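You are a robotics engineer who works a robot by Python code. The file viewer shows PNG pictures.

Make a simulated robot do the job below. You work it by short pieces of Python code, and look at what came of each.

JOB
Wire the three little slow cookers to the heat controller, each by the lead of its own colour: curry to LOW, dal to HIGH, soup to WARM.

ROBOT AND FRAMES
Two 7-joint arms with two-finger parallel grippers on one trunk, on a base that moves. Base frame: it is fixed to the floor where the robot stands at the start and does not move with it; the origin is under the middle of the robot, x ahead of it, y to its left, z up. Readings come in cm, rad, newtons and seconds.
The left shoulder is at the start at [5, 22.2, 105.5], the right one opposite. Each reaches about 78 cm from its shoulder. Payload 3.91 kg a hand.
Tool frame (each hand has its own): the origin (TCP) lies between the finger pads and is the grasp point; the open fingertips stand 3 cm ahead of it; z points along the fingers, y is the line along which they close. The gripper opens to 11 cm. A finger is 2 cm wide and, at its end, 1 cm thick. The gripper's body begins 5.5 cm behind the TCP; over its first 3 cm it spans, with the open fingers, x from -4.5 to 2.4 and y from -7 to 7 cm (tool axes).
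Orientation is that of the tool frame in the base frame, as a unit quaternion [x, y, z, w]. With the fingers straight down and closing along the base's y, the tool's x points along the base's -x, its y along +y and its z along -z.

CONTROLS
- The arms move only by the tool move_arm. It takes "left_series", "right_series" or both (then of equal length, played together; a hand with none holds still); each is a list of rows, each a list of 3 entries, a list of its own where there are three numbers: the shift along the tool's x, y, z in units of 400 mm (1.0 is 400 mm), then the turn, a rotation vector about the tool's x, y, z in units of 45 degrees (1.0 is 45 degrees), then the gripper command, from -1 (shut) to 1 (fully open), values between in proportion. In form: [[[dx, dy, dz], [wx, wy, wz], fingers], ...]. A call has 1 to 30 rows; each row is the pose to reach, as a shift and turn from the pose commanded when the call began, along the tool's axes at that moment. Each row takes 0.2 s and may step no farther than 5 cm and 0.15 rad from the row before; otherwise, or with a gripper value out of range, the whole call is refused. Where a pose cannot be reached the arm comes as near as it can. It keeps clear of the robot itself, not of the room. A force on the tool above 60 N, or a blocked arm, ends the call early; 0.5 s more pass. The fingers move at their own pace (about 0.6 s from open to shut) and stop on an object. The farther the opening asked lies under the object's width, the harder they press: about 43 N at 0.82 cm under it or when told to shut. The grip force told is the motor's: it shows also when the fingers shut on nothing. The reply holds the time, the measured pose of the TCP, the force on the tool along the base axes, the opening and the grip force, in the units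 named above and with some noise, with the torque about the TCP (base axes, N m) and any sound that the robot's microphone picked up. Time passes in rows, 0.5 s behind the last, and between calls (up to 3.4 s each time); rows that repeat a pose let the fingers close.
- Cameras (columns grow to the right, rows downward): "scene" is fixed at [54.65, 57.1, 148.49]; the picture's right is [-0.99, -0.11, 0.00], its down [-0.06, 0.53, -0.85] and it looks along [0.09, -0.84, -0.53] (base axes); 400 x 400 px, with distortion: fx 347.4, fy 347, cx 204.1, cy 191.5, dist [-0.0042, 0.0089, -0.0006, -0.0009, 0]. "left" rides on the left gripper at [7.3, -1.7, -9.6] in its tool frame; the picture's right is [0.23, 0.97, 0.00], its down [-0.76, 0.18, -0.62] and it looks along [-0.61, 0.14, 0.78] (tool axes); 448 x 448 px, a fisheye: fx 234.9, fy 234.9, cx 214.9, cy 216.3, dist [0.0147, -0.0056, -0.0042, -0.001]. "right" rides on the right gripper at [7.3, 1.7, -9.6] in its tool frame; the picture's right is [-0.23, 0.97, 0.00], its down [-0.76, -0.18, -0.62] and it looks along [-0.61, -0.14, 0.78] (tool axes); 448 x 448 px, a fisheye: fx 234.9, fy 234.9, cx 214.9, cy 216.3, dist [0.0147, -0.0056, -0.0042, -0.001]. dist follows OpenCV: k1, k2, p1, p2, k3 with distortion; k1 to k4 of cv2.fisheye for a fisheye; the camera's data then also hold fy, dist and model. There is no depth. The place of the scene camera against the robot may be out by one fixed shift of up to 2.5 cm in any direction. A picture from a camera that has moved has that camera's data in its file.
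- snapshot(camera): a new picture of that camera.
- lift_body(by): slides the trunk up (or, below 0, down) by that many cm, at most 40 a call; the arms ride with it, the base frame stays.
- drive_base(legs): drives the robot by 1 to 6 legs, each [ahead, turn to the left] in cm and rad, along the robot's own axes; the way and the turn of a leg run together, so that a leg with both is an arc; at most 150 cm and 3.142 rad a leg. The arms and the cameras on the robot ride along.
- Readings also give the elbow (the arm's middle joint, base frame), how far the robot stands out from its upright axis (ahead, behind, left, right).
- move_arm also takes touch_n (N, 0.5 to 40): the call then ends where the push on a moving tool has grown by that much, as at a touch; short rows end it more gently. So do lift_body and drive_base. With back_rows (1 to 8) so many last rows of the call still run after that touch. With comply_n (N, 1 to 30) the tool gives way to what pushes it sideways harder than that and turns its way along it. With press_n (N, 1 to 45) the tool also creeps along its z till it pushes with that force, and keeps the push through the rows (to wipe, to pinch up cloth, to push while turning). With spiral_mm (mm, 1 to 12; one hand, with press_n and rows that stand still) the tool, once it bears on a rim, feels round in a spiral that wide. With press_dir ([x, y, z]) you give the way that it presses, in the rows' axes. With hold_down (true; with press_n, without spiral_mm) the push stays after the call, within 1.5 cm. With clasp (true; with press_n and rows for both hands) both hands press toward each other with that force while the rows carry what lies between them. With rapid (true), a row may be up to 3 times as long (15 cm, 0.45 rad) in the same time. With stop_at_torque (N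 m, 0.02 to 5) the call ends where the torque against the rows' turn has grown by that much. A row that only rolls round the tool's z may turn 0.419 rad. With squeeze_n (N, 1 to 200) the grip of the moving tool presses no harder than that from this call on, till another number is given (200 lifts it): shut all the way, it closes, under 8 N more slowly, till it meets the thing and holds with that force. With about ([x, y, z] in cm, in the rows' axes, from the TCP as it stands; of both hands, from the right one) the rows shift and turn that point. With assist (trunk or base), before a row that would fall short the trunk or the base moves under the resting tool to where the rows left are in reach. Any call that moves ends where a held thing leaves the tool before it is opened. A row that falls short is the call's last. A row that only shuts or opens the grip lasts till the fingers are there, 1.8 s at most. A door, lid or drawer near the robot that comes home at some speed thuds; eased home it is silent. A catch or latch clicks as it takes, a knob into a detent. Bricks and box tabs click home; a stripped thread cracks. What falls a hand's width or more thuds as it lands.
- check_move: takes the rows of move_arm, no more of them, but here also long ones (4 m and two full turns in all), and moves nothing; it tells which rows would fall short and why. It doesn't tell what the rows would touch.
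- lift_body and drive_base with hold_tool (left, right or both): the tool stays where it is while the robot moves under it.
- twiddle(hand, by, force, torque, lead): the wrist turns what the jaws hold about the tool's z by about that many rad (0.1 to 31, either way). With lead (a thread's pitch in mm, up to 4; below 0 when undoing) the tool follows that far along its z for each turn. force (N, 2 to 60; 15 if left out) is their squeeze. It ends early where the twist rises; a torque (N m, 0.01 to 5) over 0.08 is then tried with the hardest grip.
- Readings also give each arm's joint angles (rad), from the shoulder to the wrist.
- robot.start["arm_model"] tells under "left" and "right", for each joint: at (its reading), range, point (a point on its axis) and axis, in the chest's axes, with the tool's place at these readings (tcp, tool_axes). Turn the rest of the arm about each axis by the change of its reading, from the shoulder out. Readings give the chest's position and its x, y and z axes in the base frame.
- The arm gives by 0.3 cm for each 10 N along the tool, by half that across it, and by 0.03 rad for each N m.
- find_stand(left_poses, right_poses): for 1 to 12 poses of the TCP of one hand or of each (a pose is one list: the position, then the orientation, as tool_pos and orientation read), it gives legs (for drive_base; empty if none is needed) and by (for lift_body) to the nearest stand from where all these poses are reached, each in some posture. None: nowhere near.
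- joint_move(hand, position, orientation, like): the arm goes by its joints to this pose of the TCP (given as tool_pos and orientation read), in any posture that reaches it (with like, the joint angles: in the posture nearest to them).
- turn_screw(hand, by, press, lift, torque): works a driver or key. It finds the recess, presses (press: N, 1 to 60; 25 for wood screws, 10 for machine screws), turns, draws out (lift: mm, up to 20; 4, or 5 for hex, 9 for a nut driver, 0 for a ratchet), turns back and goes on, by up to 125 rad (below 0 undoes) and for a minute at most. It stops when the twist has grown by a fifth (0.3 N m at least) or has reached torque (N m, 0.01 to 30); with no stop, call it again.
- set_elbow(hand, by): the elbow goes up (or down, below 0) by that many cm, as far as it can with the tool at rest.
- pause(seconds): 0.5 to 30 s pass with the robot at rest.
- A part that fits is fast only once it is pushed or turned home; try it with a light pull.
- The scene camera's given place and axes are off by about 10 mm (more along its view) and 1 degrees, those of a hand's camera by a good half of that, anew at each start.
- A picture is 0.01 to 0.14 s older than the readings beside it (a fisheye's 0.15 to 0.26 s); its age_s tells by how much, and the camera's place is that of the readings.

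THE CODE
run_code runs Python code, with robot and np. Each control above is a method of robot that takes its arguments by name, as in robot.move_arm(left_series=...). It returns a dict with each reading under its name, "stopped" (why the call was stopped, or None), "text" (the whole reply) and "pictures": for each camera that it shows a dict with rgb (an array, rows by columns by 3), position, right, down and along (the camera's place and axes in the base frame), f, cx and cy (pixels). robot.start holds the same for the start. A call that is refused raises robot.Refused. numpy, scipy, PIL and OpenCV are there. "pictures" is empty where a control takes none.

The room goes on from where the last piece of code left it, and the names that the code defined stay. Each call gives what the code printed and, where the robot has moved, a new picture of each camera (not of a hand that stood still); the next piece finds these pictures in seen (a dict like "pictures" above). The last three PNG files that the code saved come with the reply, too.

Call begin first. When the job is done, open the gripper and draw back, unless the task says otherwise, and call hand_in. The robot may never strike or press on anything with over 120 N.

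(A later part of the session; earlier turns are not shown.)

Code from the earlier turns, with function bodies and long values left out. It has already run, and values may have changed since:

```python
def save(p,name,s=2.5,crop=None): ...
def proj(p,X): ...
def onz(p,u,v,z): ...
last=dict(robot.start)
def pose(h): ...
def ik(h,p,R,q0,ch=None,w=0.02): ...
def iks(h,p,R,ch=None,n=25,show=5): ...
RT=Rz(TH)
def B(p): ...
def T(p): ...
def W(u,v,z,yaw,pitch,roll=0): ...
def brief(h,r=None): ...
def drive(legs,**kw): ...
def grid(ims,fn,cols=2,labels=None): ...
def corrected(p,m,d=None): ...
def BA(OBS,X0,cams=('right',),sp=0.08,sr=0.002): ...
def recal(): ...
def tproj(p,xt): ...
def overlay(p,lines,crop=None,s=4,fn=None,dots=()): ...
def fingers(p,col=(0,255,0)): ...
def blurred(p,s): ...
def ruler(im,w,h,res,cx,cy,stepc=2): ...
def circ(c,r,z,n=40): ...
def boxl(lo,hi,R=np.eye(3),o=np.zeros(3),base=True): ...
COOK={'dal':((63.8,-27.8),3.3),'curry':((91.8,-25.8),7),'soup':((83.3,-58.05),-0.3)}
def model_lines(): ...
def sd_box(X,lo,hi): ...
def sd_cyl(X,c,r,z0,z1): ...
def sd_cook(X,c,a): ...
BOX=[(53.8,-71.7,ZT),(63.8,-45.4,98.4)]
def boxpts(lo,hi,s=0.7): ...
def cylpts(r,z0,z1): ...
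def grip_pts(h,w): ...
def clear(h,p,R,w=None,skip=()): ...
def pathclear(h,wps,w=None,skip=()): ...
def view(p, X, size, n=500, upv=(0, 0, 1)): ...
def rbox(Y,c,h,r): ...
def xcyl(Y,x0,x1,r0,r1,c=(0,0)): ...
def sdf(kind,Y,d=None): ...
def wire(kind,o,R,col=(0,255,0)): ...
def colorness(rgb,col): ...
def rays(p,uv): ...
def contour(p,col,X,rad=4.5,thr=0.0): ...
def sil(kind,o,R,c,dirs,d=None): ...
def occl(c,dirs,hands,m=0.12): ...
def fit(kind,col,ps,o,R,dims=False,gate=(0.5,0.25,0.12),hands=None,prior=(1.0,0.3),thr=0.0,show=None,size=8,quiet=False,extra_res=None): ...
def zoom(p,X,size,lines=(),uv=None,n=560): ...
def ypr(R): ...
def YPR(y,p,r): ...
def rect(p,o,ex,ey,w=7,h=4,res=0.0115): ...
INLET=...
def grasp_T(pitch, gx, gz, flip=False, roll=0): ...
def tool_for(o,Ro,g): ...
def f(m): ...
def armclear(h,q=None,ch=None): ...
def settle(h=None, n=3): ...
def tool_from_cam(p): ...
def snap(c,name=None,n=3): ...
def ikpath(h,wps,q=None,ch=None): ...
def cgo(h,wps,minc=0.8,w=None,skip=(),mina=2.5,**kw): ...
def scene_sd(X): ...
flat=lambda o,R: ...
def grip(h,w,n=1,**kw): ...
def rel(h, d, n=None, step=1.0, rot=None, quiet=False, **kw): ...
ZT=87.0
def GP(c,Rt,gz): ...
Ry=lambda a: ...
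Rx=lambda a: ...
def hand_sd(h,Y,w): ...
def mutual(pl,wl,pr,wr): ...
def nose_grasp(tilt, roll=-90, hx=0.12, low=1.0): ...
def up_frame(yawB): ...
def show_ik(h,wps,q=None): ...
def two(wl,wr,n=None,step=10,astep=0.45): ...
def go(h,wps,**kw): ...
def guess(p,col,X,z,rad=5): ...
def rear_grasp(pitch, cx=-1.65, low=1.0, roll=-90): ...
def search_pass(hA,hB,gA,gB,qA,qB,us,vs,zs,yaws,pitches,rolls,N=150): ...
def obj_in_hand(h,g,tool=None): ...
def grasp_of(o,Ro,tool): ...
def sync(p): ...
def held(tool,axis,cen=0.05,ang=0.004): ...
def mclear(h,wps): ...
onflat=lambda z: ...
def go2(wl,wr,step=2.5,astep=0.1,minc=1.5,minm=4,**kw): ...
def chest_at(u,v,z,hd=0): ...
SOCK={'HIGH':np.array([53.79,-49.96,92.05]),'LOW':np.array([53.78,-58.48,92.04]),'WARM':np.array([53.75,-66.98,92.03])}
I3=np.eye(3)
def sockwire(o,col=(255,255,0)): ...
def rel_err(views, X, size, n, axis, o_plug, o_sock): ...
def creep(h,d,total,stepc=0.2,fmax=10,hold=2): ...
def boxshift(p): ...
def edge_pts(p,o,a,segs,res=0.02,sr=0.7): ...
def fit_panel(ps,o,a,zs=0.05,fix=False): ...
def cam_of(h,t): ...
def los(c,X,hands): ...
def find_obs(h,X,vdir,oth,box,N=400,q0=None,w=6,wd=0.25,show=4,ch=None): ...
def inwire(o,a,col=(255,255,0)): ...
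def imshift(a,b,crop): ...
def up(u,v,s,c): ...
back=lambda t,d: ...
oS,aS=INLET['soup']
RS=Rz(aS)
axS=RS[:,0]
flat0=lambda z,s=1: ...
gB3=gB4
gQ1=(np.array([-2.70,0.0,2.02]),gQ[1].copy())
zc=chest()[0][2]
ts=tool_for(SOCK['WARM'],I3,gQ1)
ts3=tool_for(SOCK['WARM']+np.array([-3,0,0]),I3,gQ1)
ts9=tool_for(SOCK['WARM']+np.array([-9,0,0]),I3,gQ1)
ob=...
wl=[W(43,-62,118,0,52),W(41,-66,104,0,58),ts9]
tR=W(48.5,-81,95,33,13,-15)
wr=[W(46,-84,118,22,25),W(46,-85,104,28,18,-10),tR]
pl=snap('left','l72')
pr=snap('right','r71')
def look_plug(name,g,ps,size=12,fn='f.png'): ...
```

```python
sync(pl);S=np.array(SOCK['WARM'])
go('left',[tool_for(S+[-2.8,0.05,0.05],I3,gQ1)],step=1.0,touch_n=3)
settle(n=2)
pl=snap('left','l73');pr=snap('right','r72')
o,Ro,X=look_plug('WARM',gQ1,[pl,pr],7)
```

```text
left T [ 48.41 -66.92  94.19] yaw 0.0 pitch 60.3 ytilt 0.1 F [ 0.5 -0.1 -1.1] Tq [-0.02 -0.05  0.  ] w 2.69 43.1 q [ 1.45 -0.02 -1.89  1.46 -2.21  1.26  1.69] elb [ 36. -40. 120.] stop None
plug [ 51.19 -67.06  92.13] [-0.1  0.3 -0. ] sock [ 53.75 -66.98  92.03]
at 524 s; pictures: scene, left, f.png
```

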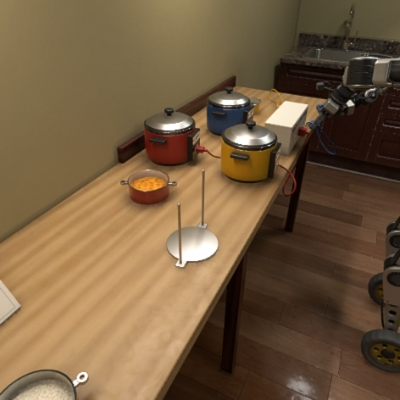

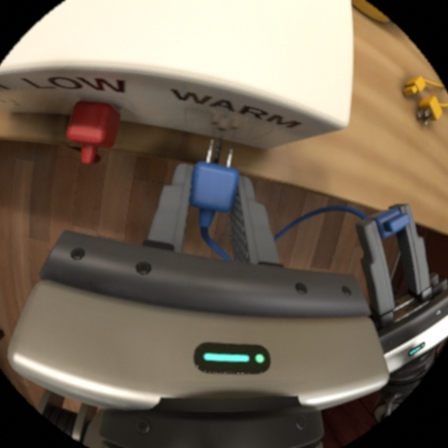

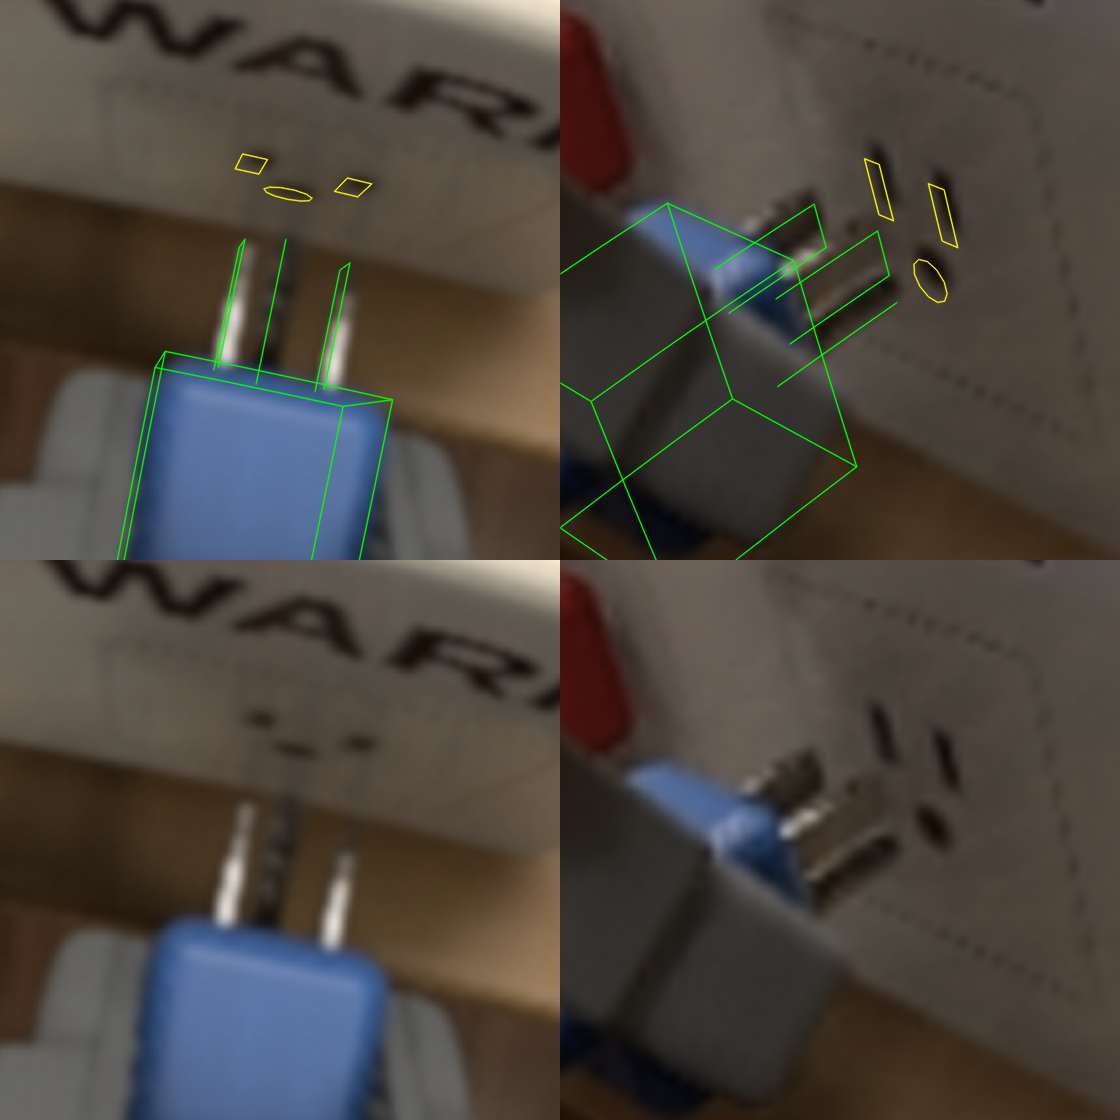

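```python
e=rel_err([(pl,(7,-4),(8,0)),(pr,(3,-15),(-5,-15))],X,7,560,[1,0,0],o,S)
rel('left',[0,-e[0],-e[1]],n=2)
r=creep('left',[1,0,0],1.4,fmax=9)
```

```text
A [[-80.0, 9.0], [-45.0, -65.0]] model -0.08 0.1 corr [-0.01  0.08] plug-socket (left,up) [-0.1   0.17]
left T [ 48.5  -66.75  93.9 ] yaw 0.0 pitch 60.3 ytilt 0.1 F [-0.3 -0.1 -0.7] Tq [-0.01 -0.03  0.  ] w 2.69 42.5 q [ 1.44 -0.02 -1.89  1.46 -2.21  1.26  1.69] elb [ 36. -40. 120.] stop None
cmd 0.20 moved [ 0.24 -0.07  0.09] F [ 0.3 -0.5 -1.1] Tq [-0.03  0.01  0.01] 2.69
cmd 0.40 moved [ 0.41 -0.08 -0.05] F [ 1.  -0.3 -0.7] Tq [-0.02 -0.04 -0.03] 2.69
cmd 0.60 moved [ 0.64  0.09 -0.18] F [ 0.2  0.1 -0.8] Tq [0.04 0.01 0.03] 2.69
cmd 0.80 moved [ 0.75 -0.05 -0.12] F [-0.8  0.2 -0.2] Tq [ 0.   -0.01  0.04] 2.69
cmd 1.00 moved [ 0.66 -0.1  -0.14] F [-2.3  1.2  1.2] Tq [-0.   -0.02  0.01] 2.69
cmd 1.20 moved [ 1.11 -0.12  0.11] F [-1.7 -0.5  2.6] Tq [-0.02 -0.08  0.01] 2.69
cmd 1.40 moved [ 1.33 -0.06  0.1 ] F [-2.5 -0.9  2.5] Tq [-0.03 -0.07 -0.01] 2.69
at 530 s; pictures: scene, left
```

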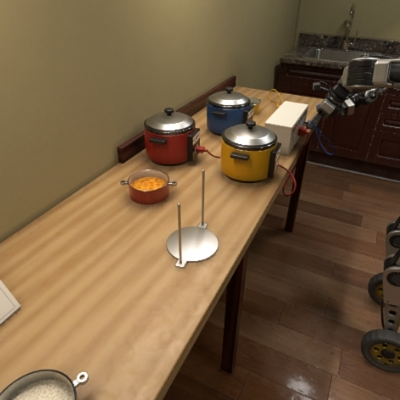

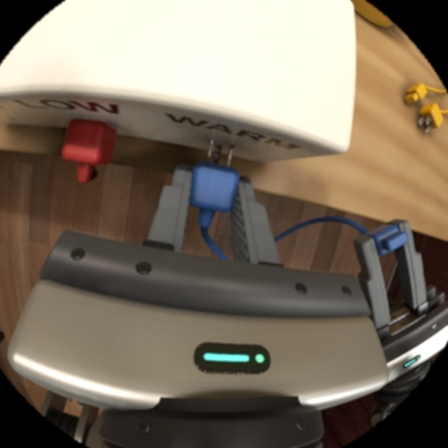

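```python
rel('left',[0,0,0.07],n=2)
r=creep('left',[1,0,0],2.2,fmax=19)
```

```text
left T [ 49.87 -66.81  94.01] yaw -0.1 pitch 60.3 ytilt 0.2 F [-1.  -0.7  0.5] Tq [-0.03 -0.03 -0.01] w 2.69 43.0 q [ 1.44 -0.02 -1.88  1.4  -2.2   1.23  1.65] elb [ 36. -40. 120.] stop None
cmd 0.20 moved [ 0.11 -0.04 -0.04] F [-3.6 -0.9  0.2] Tq [-0.04  0.01 -0.03] 2.69
cmd 0.40 moved [ 0.13 -0.1  -0.14] F [-4.5 -1.2  0.7] Tq [ 0.    0.05 -0.1 ] 2.69
cmd 0.60 moved [ 0.38 -0.16  0.01] F [-5.6 -1.3  0. ] Tq [ 0.02  0.03 -0.03] 2.69
cmd 0.80 moved [ 0.46 -0.01 -0.07] F [-7.2 -0.5  0.1] Tq [ 0.01  0.08 -0.03] 2.69
cmd 1.00 moved [ 0.57 -0.08 -0.12] F [-7.2 -0.6  2.6] Tq [ 0.01 -0.01 -0.05] 2.69
cmd 1.20 moved [ 0.65 -0.1   0.05] F [-10.2   0.8   2.8] Tq [0.04 0.05 0.07] 2.69
cmd 1.40 moved [0.71 0.09 0.04] F [-11.3   0.5   3.8] Tq [0.01 0.08 0.03] 2.69
cmd 1.60 moved [ 0.87 -0.01 -0.05] F [-13.5   1.6   2.3] Tq [0.02 0.14 0.08] 2.69
  >> heard: snap
cmd 1.80 moved [ 1.26  0.01 -0.1 ] F [-11.8   1.5   3.8] Tq [0.06 0.06 0.07] 2.69
cmd 2.00 moved [ 1.17 -0.07 -0.06] F [-13.6   2.1   3.1] Tq [0.02 0.08 0.04] 2.69
cmd 2.20 moved [ 1.42 -0.04  0.02] F [-16.    2.2   4.5] Tq [0.01 0.   0.07] 2.69
at 538 s; pictures: scene, left
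```

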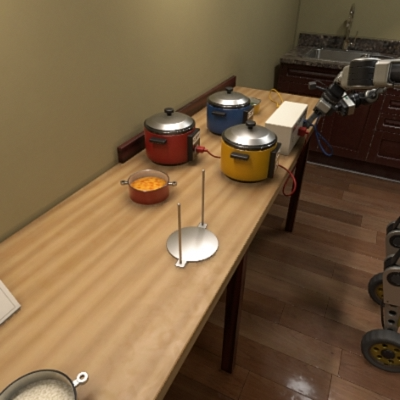

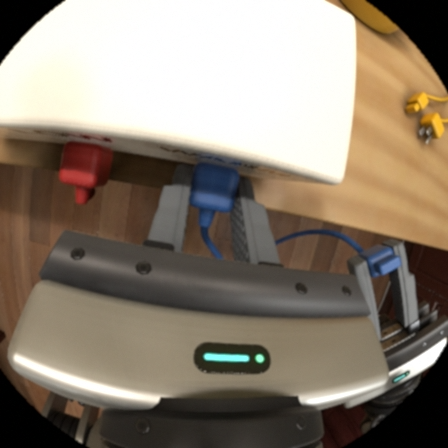

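```python
r=creep('left',[1,0,0],0.4,fmax=20)
rel('left',[-0.5,0,0],n=3)
settle(n=2);brief('left')
pl=snap('left','l74');pr=snap('right','r73')
o,Ro,X=look_plug('WARM',gQ1,[pl,pr],9)
```

```text
cmd 0.20 moved [-0.01 -0.18 -0.06] F [-17.5  -0.5   4.1] Tq [ 0.03 -0.08  0.24] 2.69
cmd 0.40 moved [ 0.27 -0.24 -0.15] F [-16.7  -2.1   3.7] Tq [ 0.08 -0.14  0.34] 2.69
left T [ 51.55 -67.08  93.87] yaw -0.0 pitch 60.5 ytilt 0.3 F [-6.8 -4.4 -0.3] Tq [ 0.02 -0.03  0.17] w 2.69 42.9 q [ 1.44 -0.04 -1.87  1.32 -2.18  1.21  1.58] elb [ 35. -41. 120.] stop None
left T [ 51.55 -67.07  93.87] yaw -0.0 pitch 60.5 ytilt 0.3 F [-7.  -5.6  0.8] Tq [ 0.01 -0.04  0.16] w 2.69 43.1 q [ 1.43 -0.04 -1.87  1.32 -2.18  1.21  1.58] elb [ 35. -41. 120.] stop None
plug [ 54.07 -67.11  92.04] [ 0.1  0.5 -0.2] sock [ 53.75 -66.98  92.03]
at 542 s; pictures: scene, f.png
```

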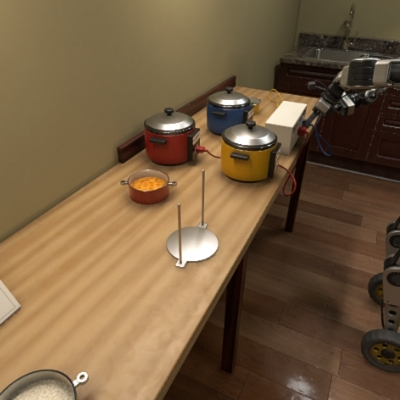

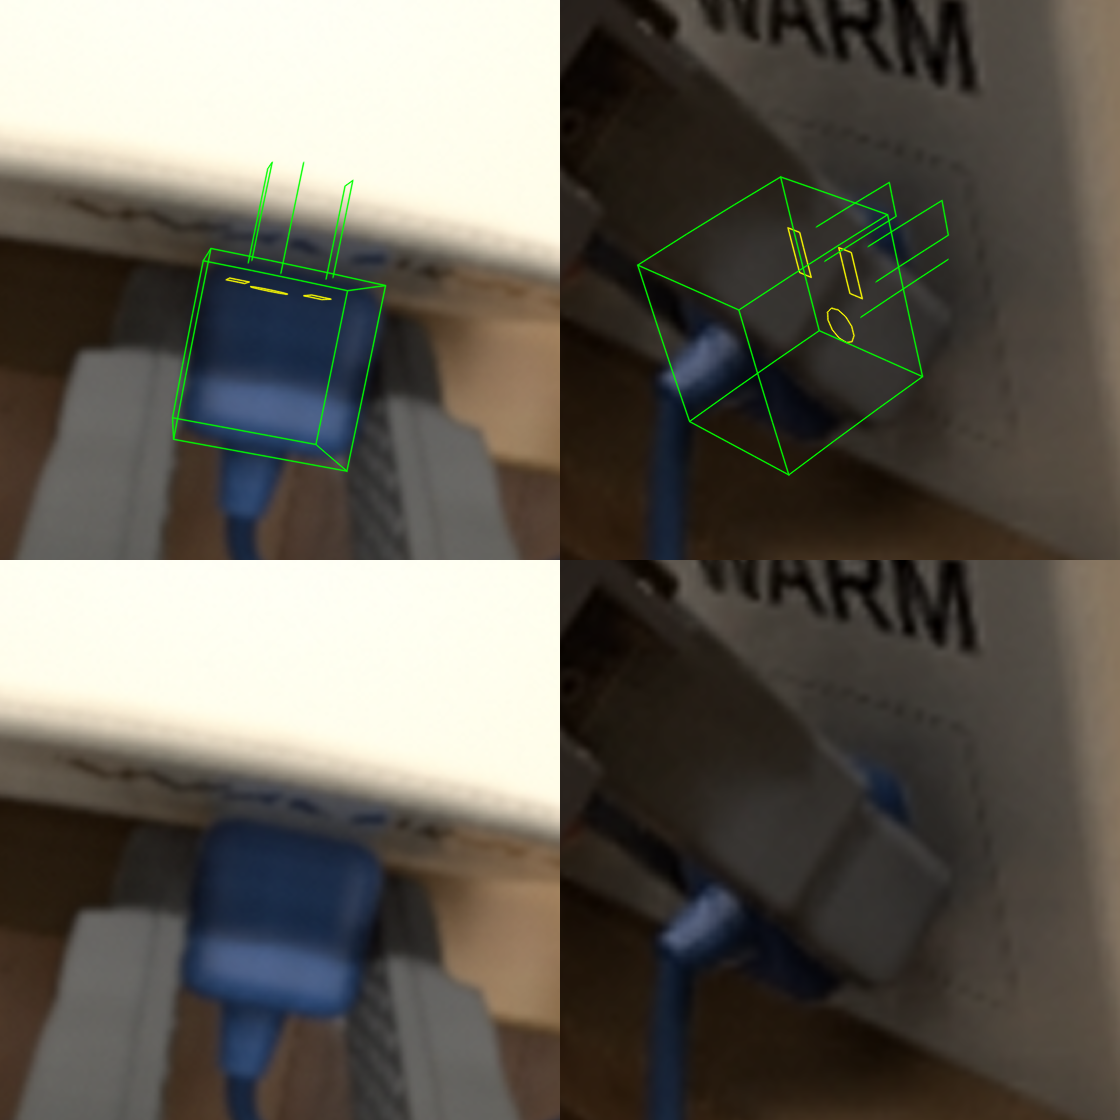

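```python
rel('left',[-0.15,-0.06,0],n=2)
grip('left',4.0,n=2)
go('left',[back(pose('left'),3),back(pose('left'),9)],step=0.8,touch_n=4)
settle(n=2)
pl=snap('left','l75');pr=snap('right','r74')
L=wire('plug',np.array(SOCK['WARM']),I3)+wire('plug',np.array(SOCK['LOW']),I3)+[(l@RT.T if False else l,(255,255,0)) for l in boxl(BOX[0],BOX[1],I3,np.zeros(3))]
grid([zoom(p,np.array(SOCK['WARM'])+[0,3,0],22,L) for p in(pl,pr)]+[zoom(p,np.array(SOCK['WARM'])+[-1,0,0],9) for p in(pl,pr)],'f.png',2)
```

```text
left T [ 51.54 -67.07  93.86] yaw 0.0 pitch 60.4 ytilt 0.1 F [-4.2 -3.6  2.1] Tq [0.01 0.   0.07] w 2.69 42.8 q [ 1.43 -0.04 -1.87  1.32 -2.18  1.21  1.58] elb [ 35. -41. 120.] stop None
left T [ 47.22 -66.96 101.74] yaw 0.2 pitch 60.3 ytilt 0.0 F [ 0.  -0.3 -1. ] Tq [ 0.01  0.   -0.03] w 4.02 0.1 q [ 1.57  0.02 -1.77  1.59 -2.1   1.4   1.68] elb [ 36. -39. 124.] stop None
at 549 s; pictures: scene, right, left, f.png
```

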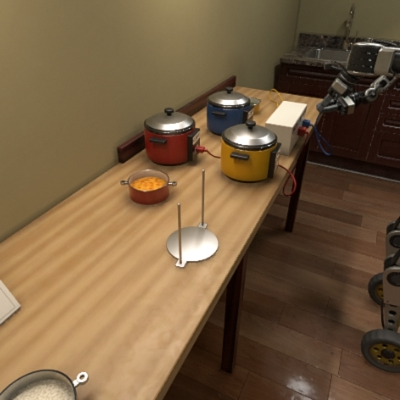

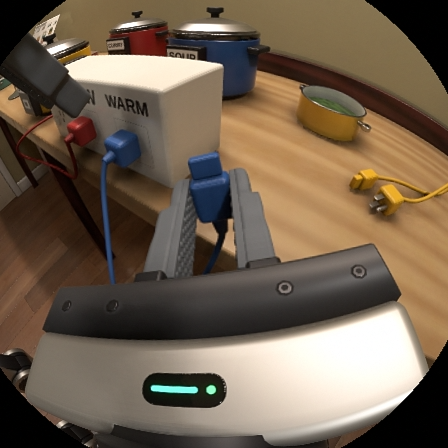

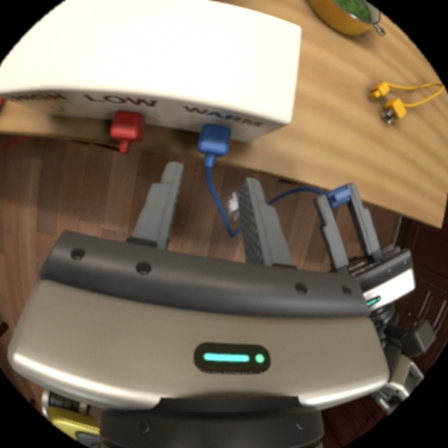

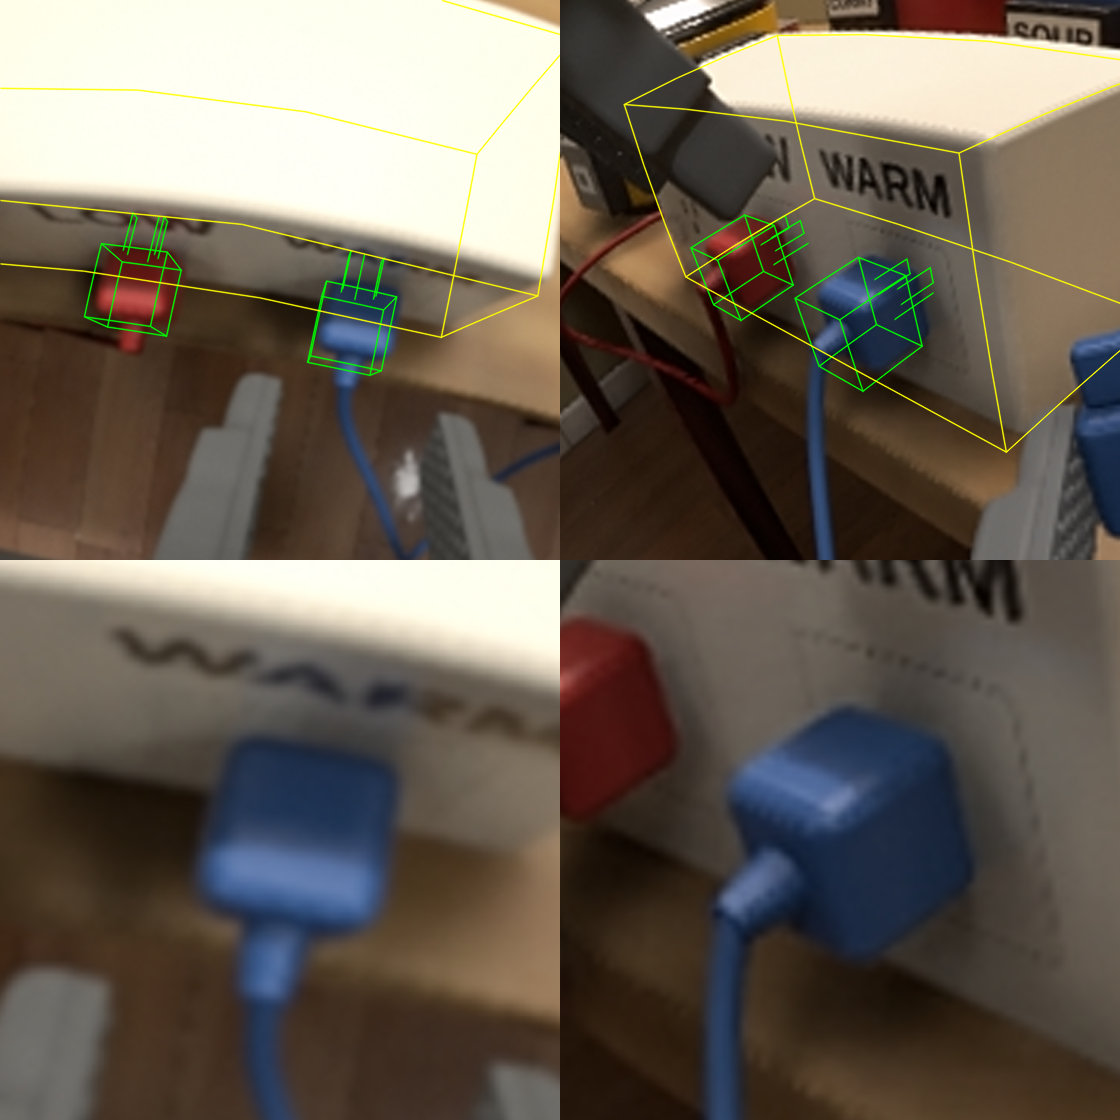

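```python
ob_,Rb_=fit('plug','b',[pl,pr],np.array(SOCK['WARM'])+[0.5,0,0],I3,thr=0.0,gate=(0.5,0.3,0.15),extra_res=flat0(92.03))
or_,Rr_=fit('plug','r',[pl,pr],np.array(SOCK['LOW'])+[0.3,0,0],I3,thr=0.02,gate=(0.5,0.3,0.15),extra_res=flat0(92.04))
print(BOX);print({k:(v.min(0).round(1),v.max(0).round(1)) for k,v in grip_pts('right',2.3).items()})
BOX0=BOX;BOX=((53.9,-71.9,ZT),(64.4,-45.4,98.4))
tS=lambda d,dz=0,dv=0:tool_for(oS-axS*d+[0,dv,dz],RS,gB3)
for a in [(0,0,0),(1.85,0,0),(2.3,2,0),(2.3,3,-10),(2.3,3,-20)]: print(a,clear('right',*tS(*a),w=2.3)[:4])
for bu,bv in((18,-59.5),(24,-59.5),(20,-45),(24,-40)):
    print(bu,bv);iks('right',*tS(0),ch=chest_at(bu,bv,zc),n=16,show=3)
```

```text
plug o [ 54.22 -67.15  92.11] ypr [0.9 0.  0. ] n [120, 111] med res 0.029 
plug o [ 53.9  -58.69  92.13] ypr [ 3.9  0.  -0. ] n [118, 71] med res 0.047 
[(53.8, -71.7, 87.1), (63.8, -45.4, 98.4)]
{'fing': (array([-1. , -2.8, -5.5]), array([1. , 2.8, 3. ])), 'body': (array([ -2.4,  -7. , -10. ]), array([ 2.4,  7. , -5.5])), 'motor': (array([-4.5, -3. , -9.4]), array([-2.4,  3. , -5.5])), 'wrist': (array([ -3.6,  -3.6, -22. ]), array([  3.6,   3.6, -10. ])), 'cam': (array([  5.8,   0.4, -12.4]), array([ 9.3,  3.4, -9.4]))}
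(0, 0, 0) [(0.05, 'fing', 'soup'), (0.95, 'body', 'soup'), (1.62, 'cam', 'soup'), (2.45, 'motor', 'box')]
(1.85, 0, 0) [(0.62, 'motor', 'box'), (1.85, 'cam', 'soup'), (1.9, 'fing', 'soup'), (2.24, 'body', 'soup')]
(2.3, 2, 0) [(2.19, 'motor', 'box'), (2.35, 'fing', 'soup'), (3.25, 'body', 'soup'), (3.3, 'body', 'box')]
(2.3, 3, -10) [(3.19, 'motor', 'box'), (4.06, 'fing', 'box'), (4.1, 'body', 'box'), (4.14, 'body', 'soup')]
(2.3, 3, -20) [(4.1, 'body', 'box'), (4.39, 'motor', 'box'), (5.2, 'fing', 'box'), (6.6, 'fing', 'table')]
18 -59.5
0.42 [ 1.332  0.019 -1.584  0.976 -1.869  1.352  0.988] [ 20.864 -93.315 117.158]
0.42 [ 1.3    0.018 -1.522  0.976 -1.928  1.383  0.977] [ 20.674 -93.229 116.359]
0.42 [ 1.38   0.016 -1.678  0.976  1.362 -1.303 -2.141] [ 21.142 -93.337 118.383]
24 -59.5
0.52 [ 1.226  0.138 -1.479  1.335 -2.032  1.483  1.19 ] [ 24.433 -98.44  114.365]
0.51 [ 1.213  0.137 -1.461  1.334  1.094 -1.494 -1.958] [ 24.338 -98.367 114.038]
0.51 [ 1.511  0.106 -1.889  1.335 -1.683  1.201  1.275] [ 26.274 -98.19  121.834]
20 -45
0.75 [ 1.406  0.492 -1.711  1.421 -1.794  1.261  0.978] [ 20.961 -92.538 119.513]
0.64 [ 1.282  0.497 -1.521  1.421 -1.915  1.37   0.945] [ 20.228 -92.395 116.604]
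0.60 [ 1.242  0.494 -1.46   1.421 -1.953  1.404  0.932] [ 20.011 -92.242 115.682]
24 -40
0.68 [ 1.309  0.712 -1.597  1.662  1.244 -1.322 -2.152] [ 20.985 -93.216 118.029]
0.41 [ 0.94   0.643 -1.082  1.662  0.988 -1.596 -2.286] [ 19.271 -90.992 110.322]
0.36 [ 0.87   0.609 -0.979  1.662  0.926 -1.652 -2.325] [ 19.034 -90.091 108.75 ]
at 549 s; pictures: none, as the robot has not moved
```

```python
ch=chest_at(22,-59.5,zc);qL=np.array(last['left_joint angles'])
ob=find_obs('left',oS+np.array([-0.7,0,0]),[0.35,-0.8,-0.45],[(tS(1.85),2.3),(tS(0),2.3),(tS(2.3,2),2.3),(tS(0,10),3.2)],[(58,80),(-52,-36),(96,112),(-110,-20),(10,70),(-40,40)],q0=np.array([1.5,0.8,-1.6,2.0,-1.7,1.0,0.4]),w=4,ch=ch,show=6)
wr=[W(45,-83,99,20,40,-5),W(46,-82,98,0.3,83)]
o=show_ik('right',wr)
for x in o: print(x[0].round(2))
q=o[-1][0]
for t in [W(67,-82,98,0.3,83),tS(2.3,3,-20),tS(2.3,3,-10),tS(2.3,2,0),tS(0)]:
    q,e=ik('right',*t,q,ch,w=0.05);print(q.round(2),round(e,2),armclear('right',q,ch))
```

```text
31.4 [ 71. -45.  99. -90.  56.   5.] dist 23.0 dir [ 0.03 -0.53 -0.85] [ 1.28  0.81 -1.46  1.52 -1.27  1.1  -1.09] (6.0, 'dal') 3.22
right err 0.00 min margin 0.09 arm (18.4, 'box') end [ 1.96  0.74 -2.35  1.84  1.62 -0.94 -2.14]
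[ 1.31  1.21 -2.05  2.04 -0.79 -0.48 -1.21]
[ 1.59  1.21 -2.26  2.15 -0.27 -0.53 -1.51]
[ 1.84  1.19 -2.41  2.23  0.18 -0.62 -1.71]
[ 1.97  1.05 -2.47  2.2   0.57 -0.68 -1.78]
[ 2.03  0.91 -2.48  2.11  0.96 -0.72 -1.88]
[ 2.02  0.82 -2.43  2.    1.33 -0.81 -2.02]
[ 1.96  0.74 -2.35  1.84  1.62 -0.94 -2.14]
[ 1.97  0.74 -2.36  1.85  1.62 -0.95 -2.13] 0.0 (16.0, 'box')
[ 1.88  0.59 -2.3   1.71  1.65 -0.93 -2.1 ] 0.0 (13.4, 'box')
[ 1.83  0.32 -2.22  1.61  1.69 -0.96 -1.93] 0.0 (12.4, 'box')
[ 1.73  0.04 -2.14  1.38  1.73 -1.02 -1.86] 0.0 (11.0, 'soup')
[ 1.66  0.   -2.14  1.23  1.74 -1.02 -1.96] 0.0 (8.1, 'soup')
at 549 s; pictures: none, as the robot has not moved
```

```python
cgo('left',[W(44,-64,110,0,58),W(44,-42,122,-20,55)])
wr=[W(46.5,-83,99,20,40,-5),W(47,-82,98,0.3,82.6)]
print(mclear('right',wr))
cgo('right',wr,step=1.5)
pl=snap('left','l76');pr=snap('right','r75')
```

```text
left T [ 43.85 -41.98 121.94] yaw -20.2 pitch 55.0 ytilt 0.1 F [-0.1 -0.7  0. ] Tq [ 0.01 -0.02  0.02] w 4.02 0.0 q [ 1.89  1.03 -1.43  2.19 -1.64  1.4   0.85] elb [ 23. -13. 130.] stop None
(31.55, 'body', 'wrist')
right T [ 47.09 -81.82  97.7 ] yaw 0.3 pitch 82.7 ytilt 0.3 F [ 0.5 -0.8  0.2] Tq [ 0.02 -0.05  0.  ] w 2.25 42.7 q [ 1.8   0.79 -2.13  1.8   1.52 -1.08 -2.15] elb [  28. -102.  128.] stop None
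at 556 s; pictures: scene, right, left
```

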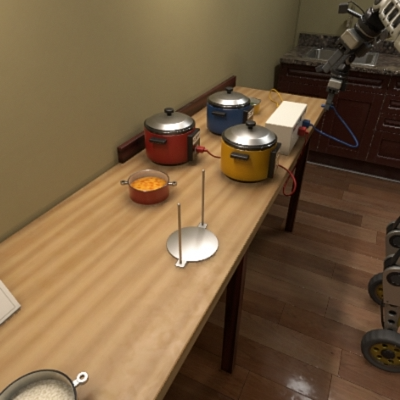

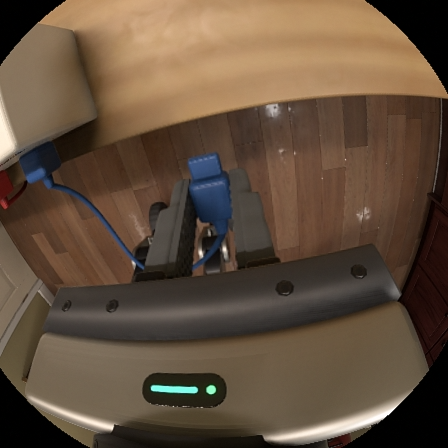

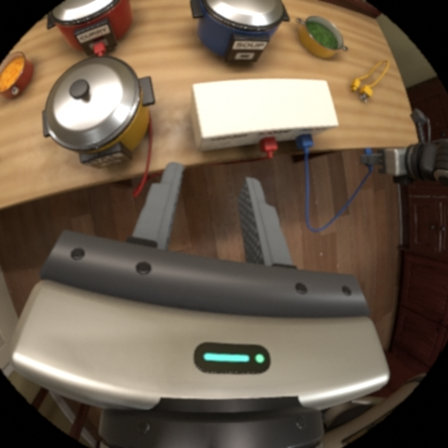

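```python
drive([[20,0]],touch_n=6)
settle(n=2);brief('right');brief('left')
pl=snap('left','l77');pr=snap('right','r76')
```

```text
stop None
robot u,v,hd [ 21.5 -59.6] -0.6 chest [ 21.6 -59.5 124.2] out [54.8, 29.3, 52.9, 49.5] [-48.4, -0.2]
right T [ 67.82 -81.99  97.61] yaw 0.3 pitch 82.7 ytilt 0.3 F [-0.2  0.3 -0.2] Tq [-0.02 -0.02  0.01] w 2.25 43.3 q [ 1.8   0.79 -2.13  1.8   1.52 -1.08 -2.16] elb [  48. -102.  128.] stop None
left T [ 64.45 -42.06 121.83] yaw -20.2 pitch 55.0 ytilt 0.1 F [-0.5  0.1  0.1] Tq [0.   0.02 0.  ] w 4.02 0.0 q [ 1.89  1.03 -1.43  2.18 -1.64  1.4   0.85] elb [ 43. -13. 130.] stop None
at 561 s; pictures: scene, right, left
```

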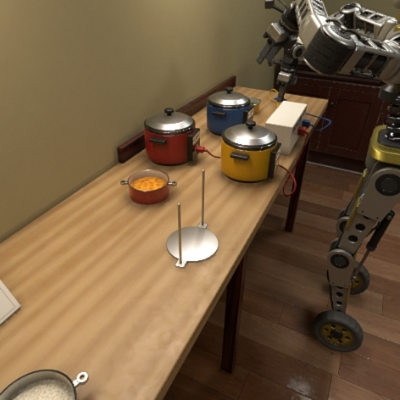

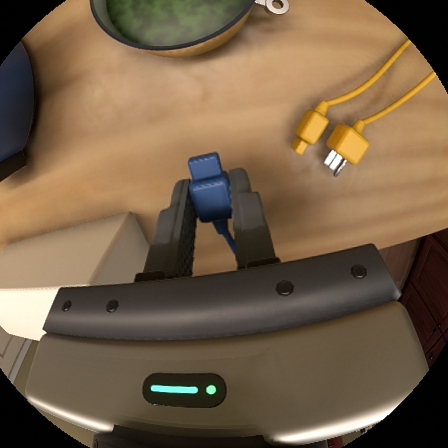

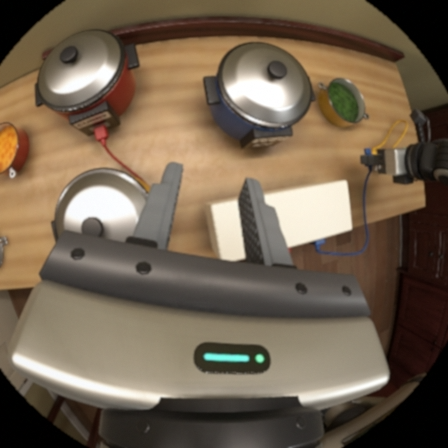

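```python
wr=[tS(2.3,2.6,-19),tS(2.3,2.4,-8)]
print(mclear('right',wr+[tS(2.3,2,0),tS(0,10,0)]))
cgo('right',wr,step=1.0,touch_n=4)
pl=snap('left','l78');save(pl,'a.png',2.5,(180,60,448,300))
cgo('right',[tS(2.3,2,0)],step=1.0,touch_n=4)
settle(n=2)
pl=snap('left','l79');pr=snap('right','r77')
```

```text
(8.68, 'fing', 'wrist')
right T [ 69.71 -65.84  96.31] yaw 0.6 pitch 82.3 ytilt -0.1 F [ 0.7 -1.8  0.2] Tq [-0.07  0.05  0.11] w 2.25 42.9 q [ 1.68  0.32 -2.03  1.55  1.56 -1.1  -1.92] elb [ 55. -89. 126.] stop None
clear [(2.19, 'motor', 'box'), (2.35, 'fing', 'soup'), (3.25, 'body', 'soup')]
right T [ 69.82 -57.84  95.53] yaw 0.1 pitch 82.8 ytilt 0.1 F [ 0.8 -0.8 -0.1] Tq [-0.02 -0.03  0.04] w 2.25 42.8 q [ 1.63  0.07 -1.99  1.34  1.6  -1.14 -1.87] elb [ 56. -82. 125.] stop None
at 574 s; pictures: scene, right, a.png
```

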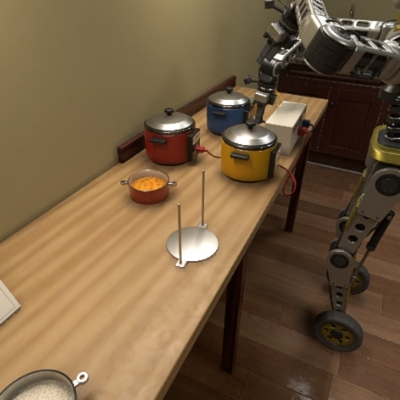

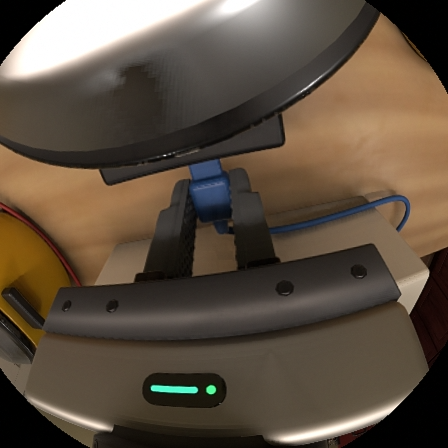

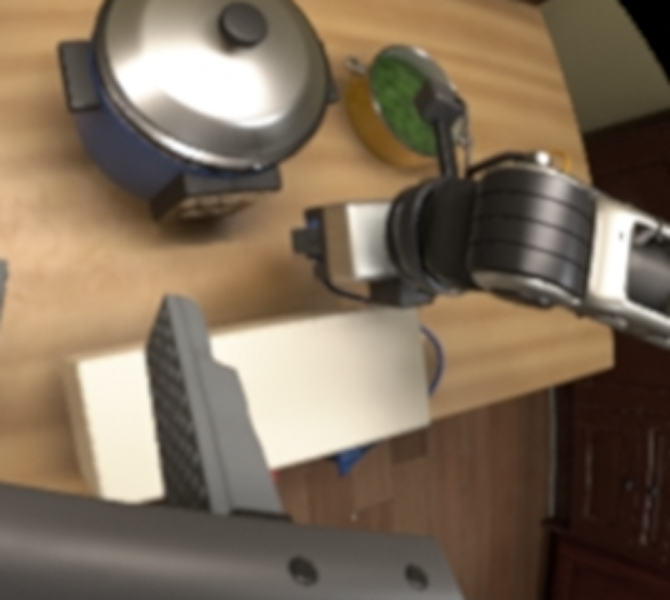

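```python
print(COOK)
o,Ro=obj_in_hand('right',gB3,pr['tool']);print(o,ypr(Ro),T(pr['position']))
im=overlay(pr,wire('conn',o,Ro)+inwire(oS,aS),crop=(80,90,310,250),s=5,fn='f.png')
```

```text
{'dal': ((63.78, -27.82), 3.2), 'curry': ((92.17, -25.72), 6.6), 'soup': ((83.45, -57.9), 0.3)}
[ 71.389 -57.999  93.575] [ 0.1  0.1 -0.2] [ 76.302 -59.955 106.278]
at 574 s; pictures: f.png
```

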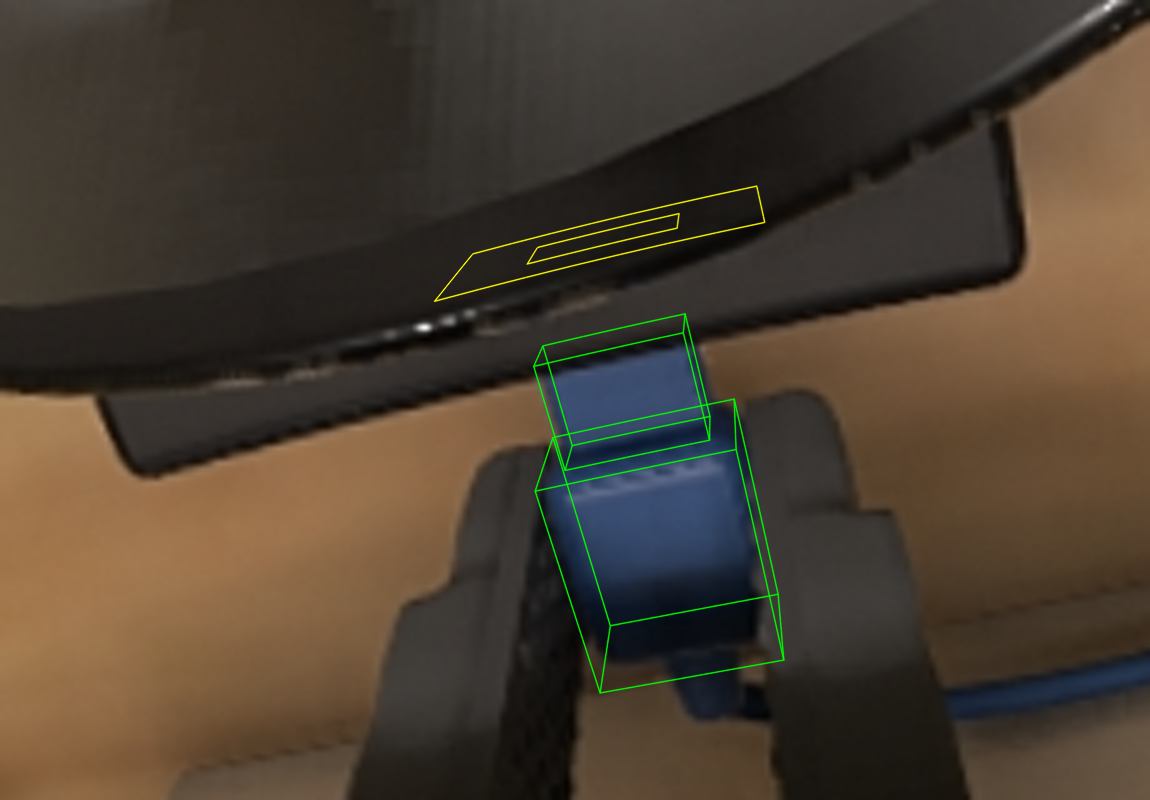

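```python
def corners(p,pts,z=97.9,s=5,c=(80,90)):
    Q=[T(onz(p,*up(u,v,s,c),z)) for u,v in pts];m=(Q[0]+Q[1])/2;d=Q[0]-Q[1]
    print('mid',m.round(2),'width %.2f'%np.linalg.norm(d),'yaw %.1f'%(np.degrees(np.arctan2(d[1],d[0]))-90));return m
corners(pr,[(135,480),(1030,272)])
sync(pr)
go('right',[tS(1.9,1.0),tS(1.75,0)],step=0.4,touch_n=3)
tO=W(71,-44,101,-90,52,5)
wl=[W(68,-38,116,-70,55),W(71,-41,107,-90,52,5),tO]
print(mclear('left',wl),pathclear('left',wl));show_ik('left',wl)
cgo('left',wl,step=1.5)
settle(n=2)
pl=snap('left','l80');pr=snap('right','r78')
def look_conn(name,g,ps,size=9,fn='f.png',h='right'):
    o,Ro=obj_in_hand(h,g,[p for p in ps if p['cam']==h][0]['tool']);S,a=INLET[name];X=(o+S)/2
    grid([zoom(p,X,size,inwire(S,a)+wire('conn',o,Ro)) for p in ps]+[zoom(p,X,size) for p in ps],fn,len(ps));print('conn',o.round(2),ypr(Ro),'inlet',S,a);return o,Ro,X
o,Ro,X=look_conn('soup',gB3,[pl,pr])
```

```text
mid [ 73.79 -58.12  97.9 ] width 7.38 yaw 0.3
right T [ 70.24 -57.79  93.47] yaw 0.1 pitch 82.8 ytilt 0.1 F [ 1.4 -0.8 -0.2] Tq [-0.02  0.02  0.05] w 2.25 43.0 q [ 1.58  0.06 -2.    1.29  1.58 -1.12 -1.89] elb [ 56. -82. 123.] stop None
(4.13, 'fing', 'body') [(2.52, 'motor', 'dal'), (3.58, 'body', 'dal'), (3.59, 'fing', 'box')]
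left err 0.00 min margin 0.38 arm (6.9, 'dal') end [ 1.3   0.86 -1.45  1.52 -1.17  1.11 -1.16]
left T [ 71.17 -44.13 101.41] yaw -93.8 pitch 51.9 ytilt -3.3 F [-0.8  0.5  0.2] Tq [0. 0. 0.] w 4.02 0.1 q [ 1.32  0.86 -1.45  1.52 -1.16  1.11 -1.15] elb [ 47. -16. 119.] stop None
conn [ 71.64 -57.99  91.74] [ 0.   0.1 -0.2] inlet [ 73.464 -57.957  91.611] 0.2662620624050665
at 582 s; pictures: scene, right, left, f.png
```

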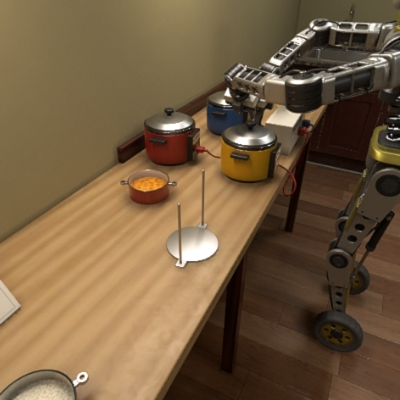

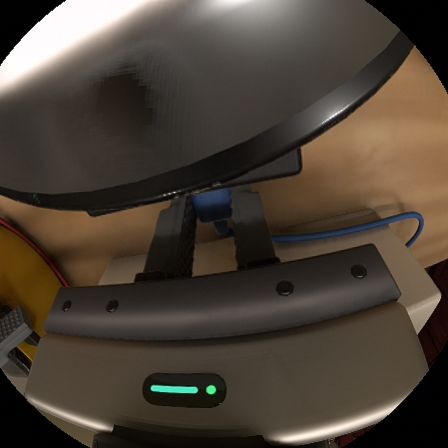

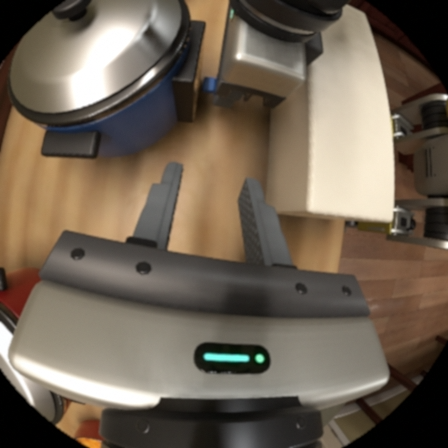

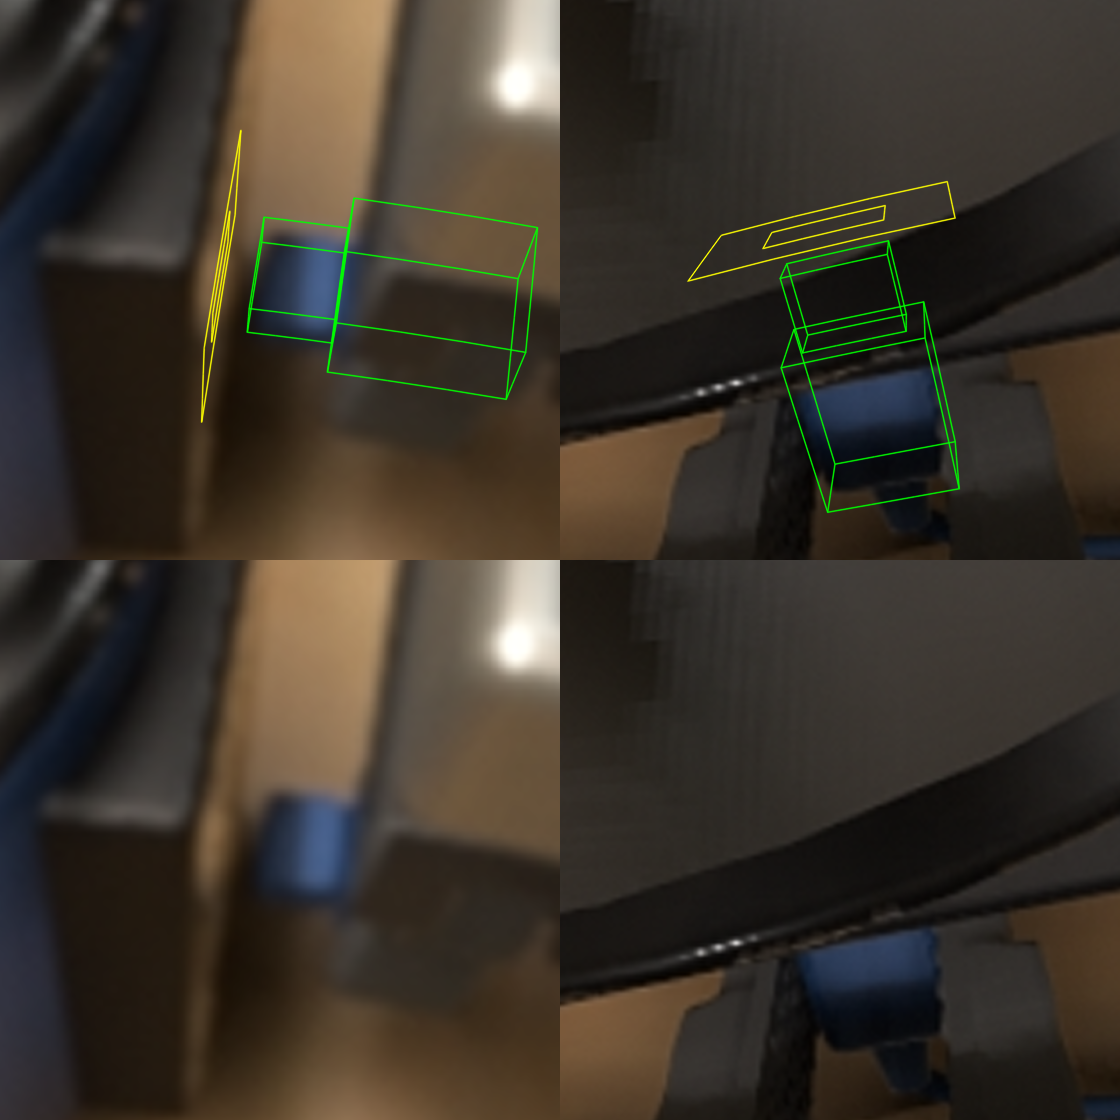

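```python
rs=settle(n=6);print(np.array([T(r['right_tool_pos']) for r in rs]).round(2))
for i in range(2):
    pr=snap('right','r79',n=5);print(T(pr['tool'][0]),T(pr['read'][0]))
pl=snap('left','l81',n=5);print(T(pl['tool'][0]),T(pl['read'][0]))
```

```text
[[ 70.23 -57.81  93.5 ]
 [ 70.23 -57.81  93.5 ]
 [ 70.23 -57.82  93.5 ]
 [ 70.23 -57.81  93.5 ]
 [ 70.23 -57.81  93.5 ]
 [ 70.23 -57.82  93.5 ]]
[ 70.202 -57.905  93.839] [ 70.228 -57.809  93.5  ]
[ 70.202 -57.905  93.839] [ 70.228 -57.809  93.5  ]
[ 71.168 -44.163 101.476] [ 71.169 -44.125 101.415]
at 585 s; pictures: scene
```

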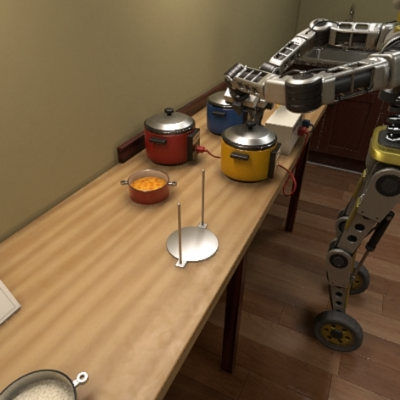

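```python
rel('right',[0,-0.09,-0.13],n=2)
pr=snap('right','r79');print(obj_in_hand('right',gB3,pr['tool'])[0])
r=creep('right',axS,1.4,fmax=9)
pr=snap('right','r80');print(obj_in_hand('right',gB3,pr['tool'])[0])
```

```text
right T [ 70.17 -58.07  93.59] yaw 0.1 pitch 82.8 ytilt 0.1 F [ 0.6  0.2 -0.4] Tq [-0.02 -0.01  0.03] w 2.25 42.7 q [ 1.58  0.06 -2.    1.3   1.58 -1.12 -1.89] elb [ 56. -82. 124.] stop None
[ 71.61  -58.078  91.679]
cmd 0.20 moved [0.27 0.12 0.07] F [-0.1 -0.8 -0.6] Tq [-0.04  0.    0.04] 2.25
cmd 0.40 moved [ 0.34  0.18 -0.18] F [ 0.3 -0.5 -0.5] Tq [-0.04  0.01 -0.01] 2.25
cmd 0.60 moved [ 0.57  0.16 -0.1 ] F [ 0.7 -0.4 -0.2] Tq [-0.02 -0.01  0.07] 2.25
cmd 0.80 moved [0.7  0.18 0.  ] F [-1.5  0.4  2.7] Tq [ 0.   -0.03  0.07] 2.25
cmd 1.00 moved [0.82 0.17 0.07] F [-4.1 -0.8  2.6] Tq [-0.04  0.02  0.03] 2.25
cmd 1.20 moved [0.96 0.12 0.05] F [-3.6  0.2  1.8] Tq [-0.03  0.01  0.05] 2.25
cmd 1.40 moved [1.19 0.12 0.03] F [-5.2  1.1  3.4] Tq [0.   0.04 0.01] 2.25
[ 72.867 -58.054  91.674]
at 590 s; pictures: scene, right
```

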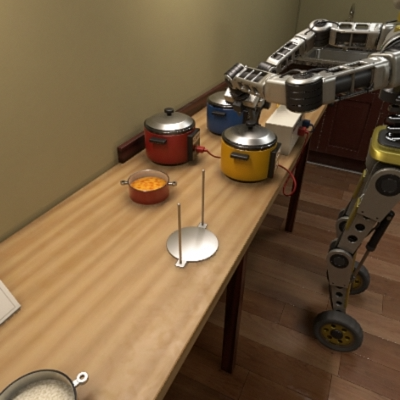

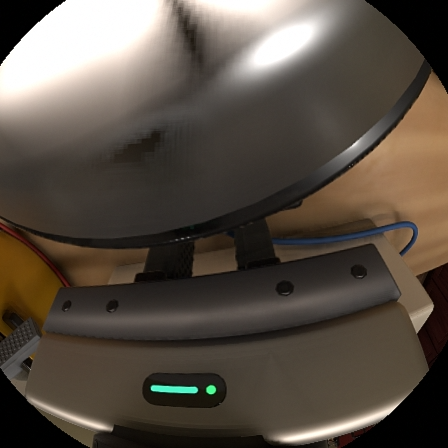

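```python
rel('right',[0,0,0.07],n=2)
r=creep('right',axS,2.0,fmax=18)
pr=snap('right','r81');pl=snap('left','l82')
o,Ro,X=look_conn('soup',gB3,[pl,pr])
```

```text
right T [ 71.36 -57.95  93.63] yaw 0.1 pitch 83.1 ytilt 0.2 F [-5.3  0.2  0.5] Tq [0.03 0.07 0.02] w 2.25 43.2 q [ 1.58  0.04 -2.    1.23  1.61 -1.12 -1.95] elb [ 56. -81. 123.] stop None
cmd 0.20 moved [ 0.05 -0.    0.  ] F [-8.  -1.1  0.9] Tq [-0.03  0.13  0.  ] 2.25
cmd 0.40 moved [0.05 0.04 0.03] F [-10.5   0.3   2.5] Tq [-0.01  0.16  0.03] 2.25
cmd 0.60 moved [ 0.17 -0.03  0.07] F [-12.2  -0.2   2.1] Tq [-0.02  0.2   0.04] 2.25
  >> heard: snap
cmd 0.80 moved [ 0.47  0.02 -0.09] F [-11.6  -0.8   2.4] Tq [-0.02  0.2   0.01] 2.25
cmd 1.00 moved [0.63 0.04 0.  ] F [-11.5  -1.2   1.8] Tq [-0.06  0.24  0.  ] 2.25
cmd 1.20 moved [0.64 0.05 0.01] F [-15.3  -1.9   3.3] Tq [-0.01  0.24 -0.08] 2.25
cmd 1.40 moved [0.66 0.05 0.01] F [-19.4  -2.8   3.2] Tq [-0.01  0.28 -0.09] 2.25
conn [ 73.51 -58.03  91.7 ] [ 0.2  1.2 -0.1] inlet [ 73.464 -57.957  91.611] 0.2662620624050665
at 596 s; pictures: scene, right, f.png
```

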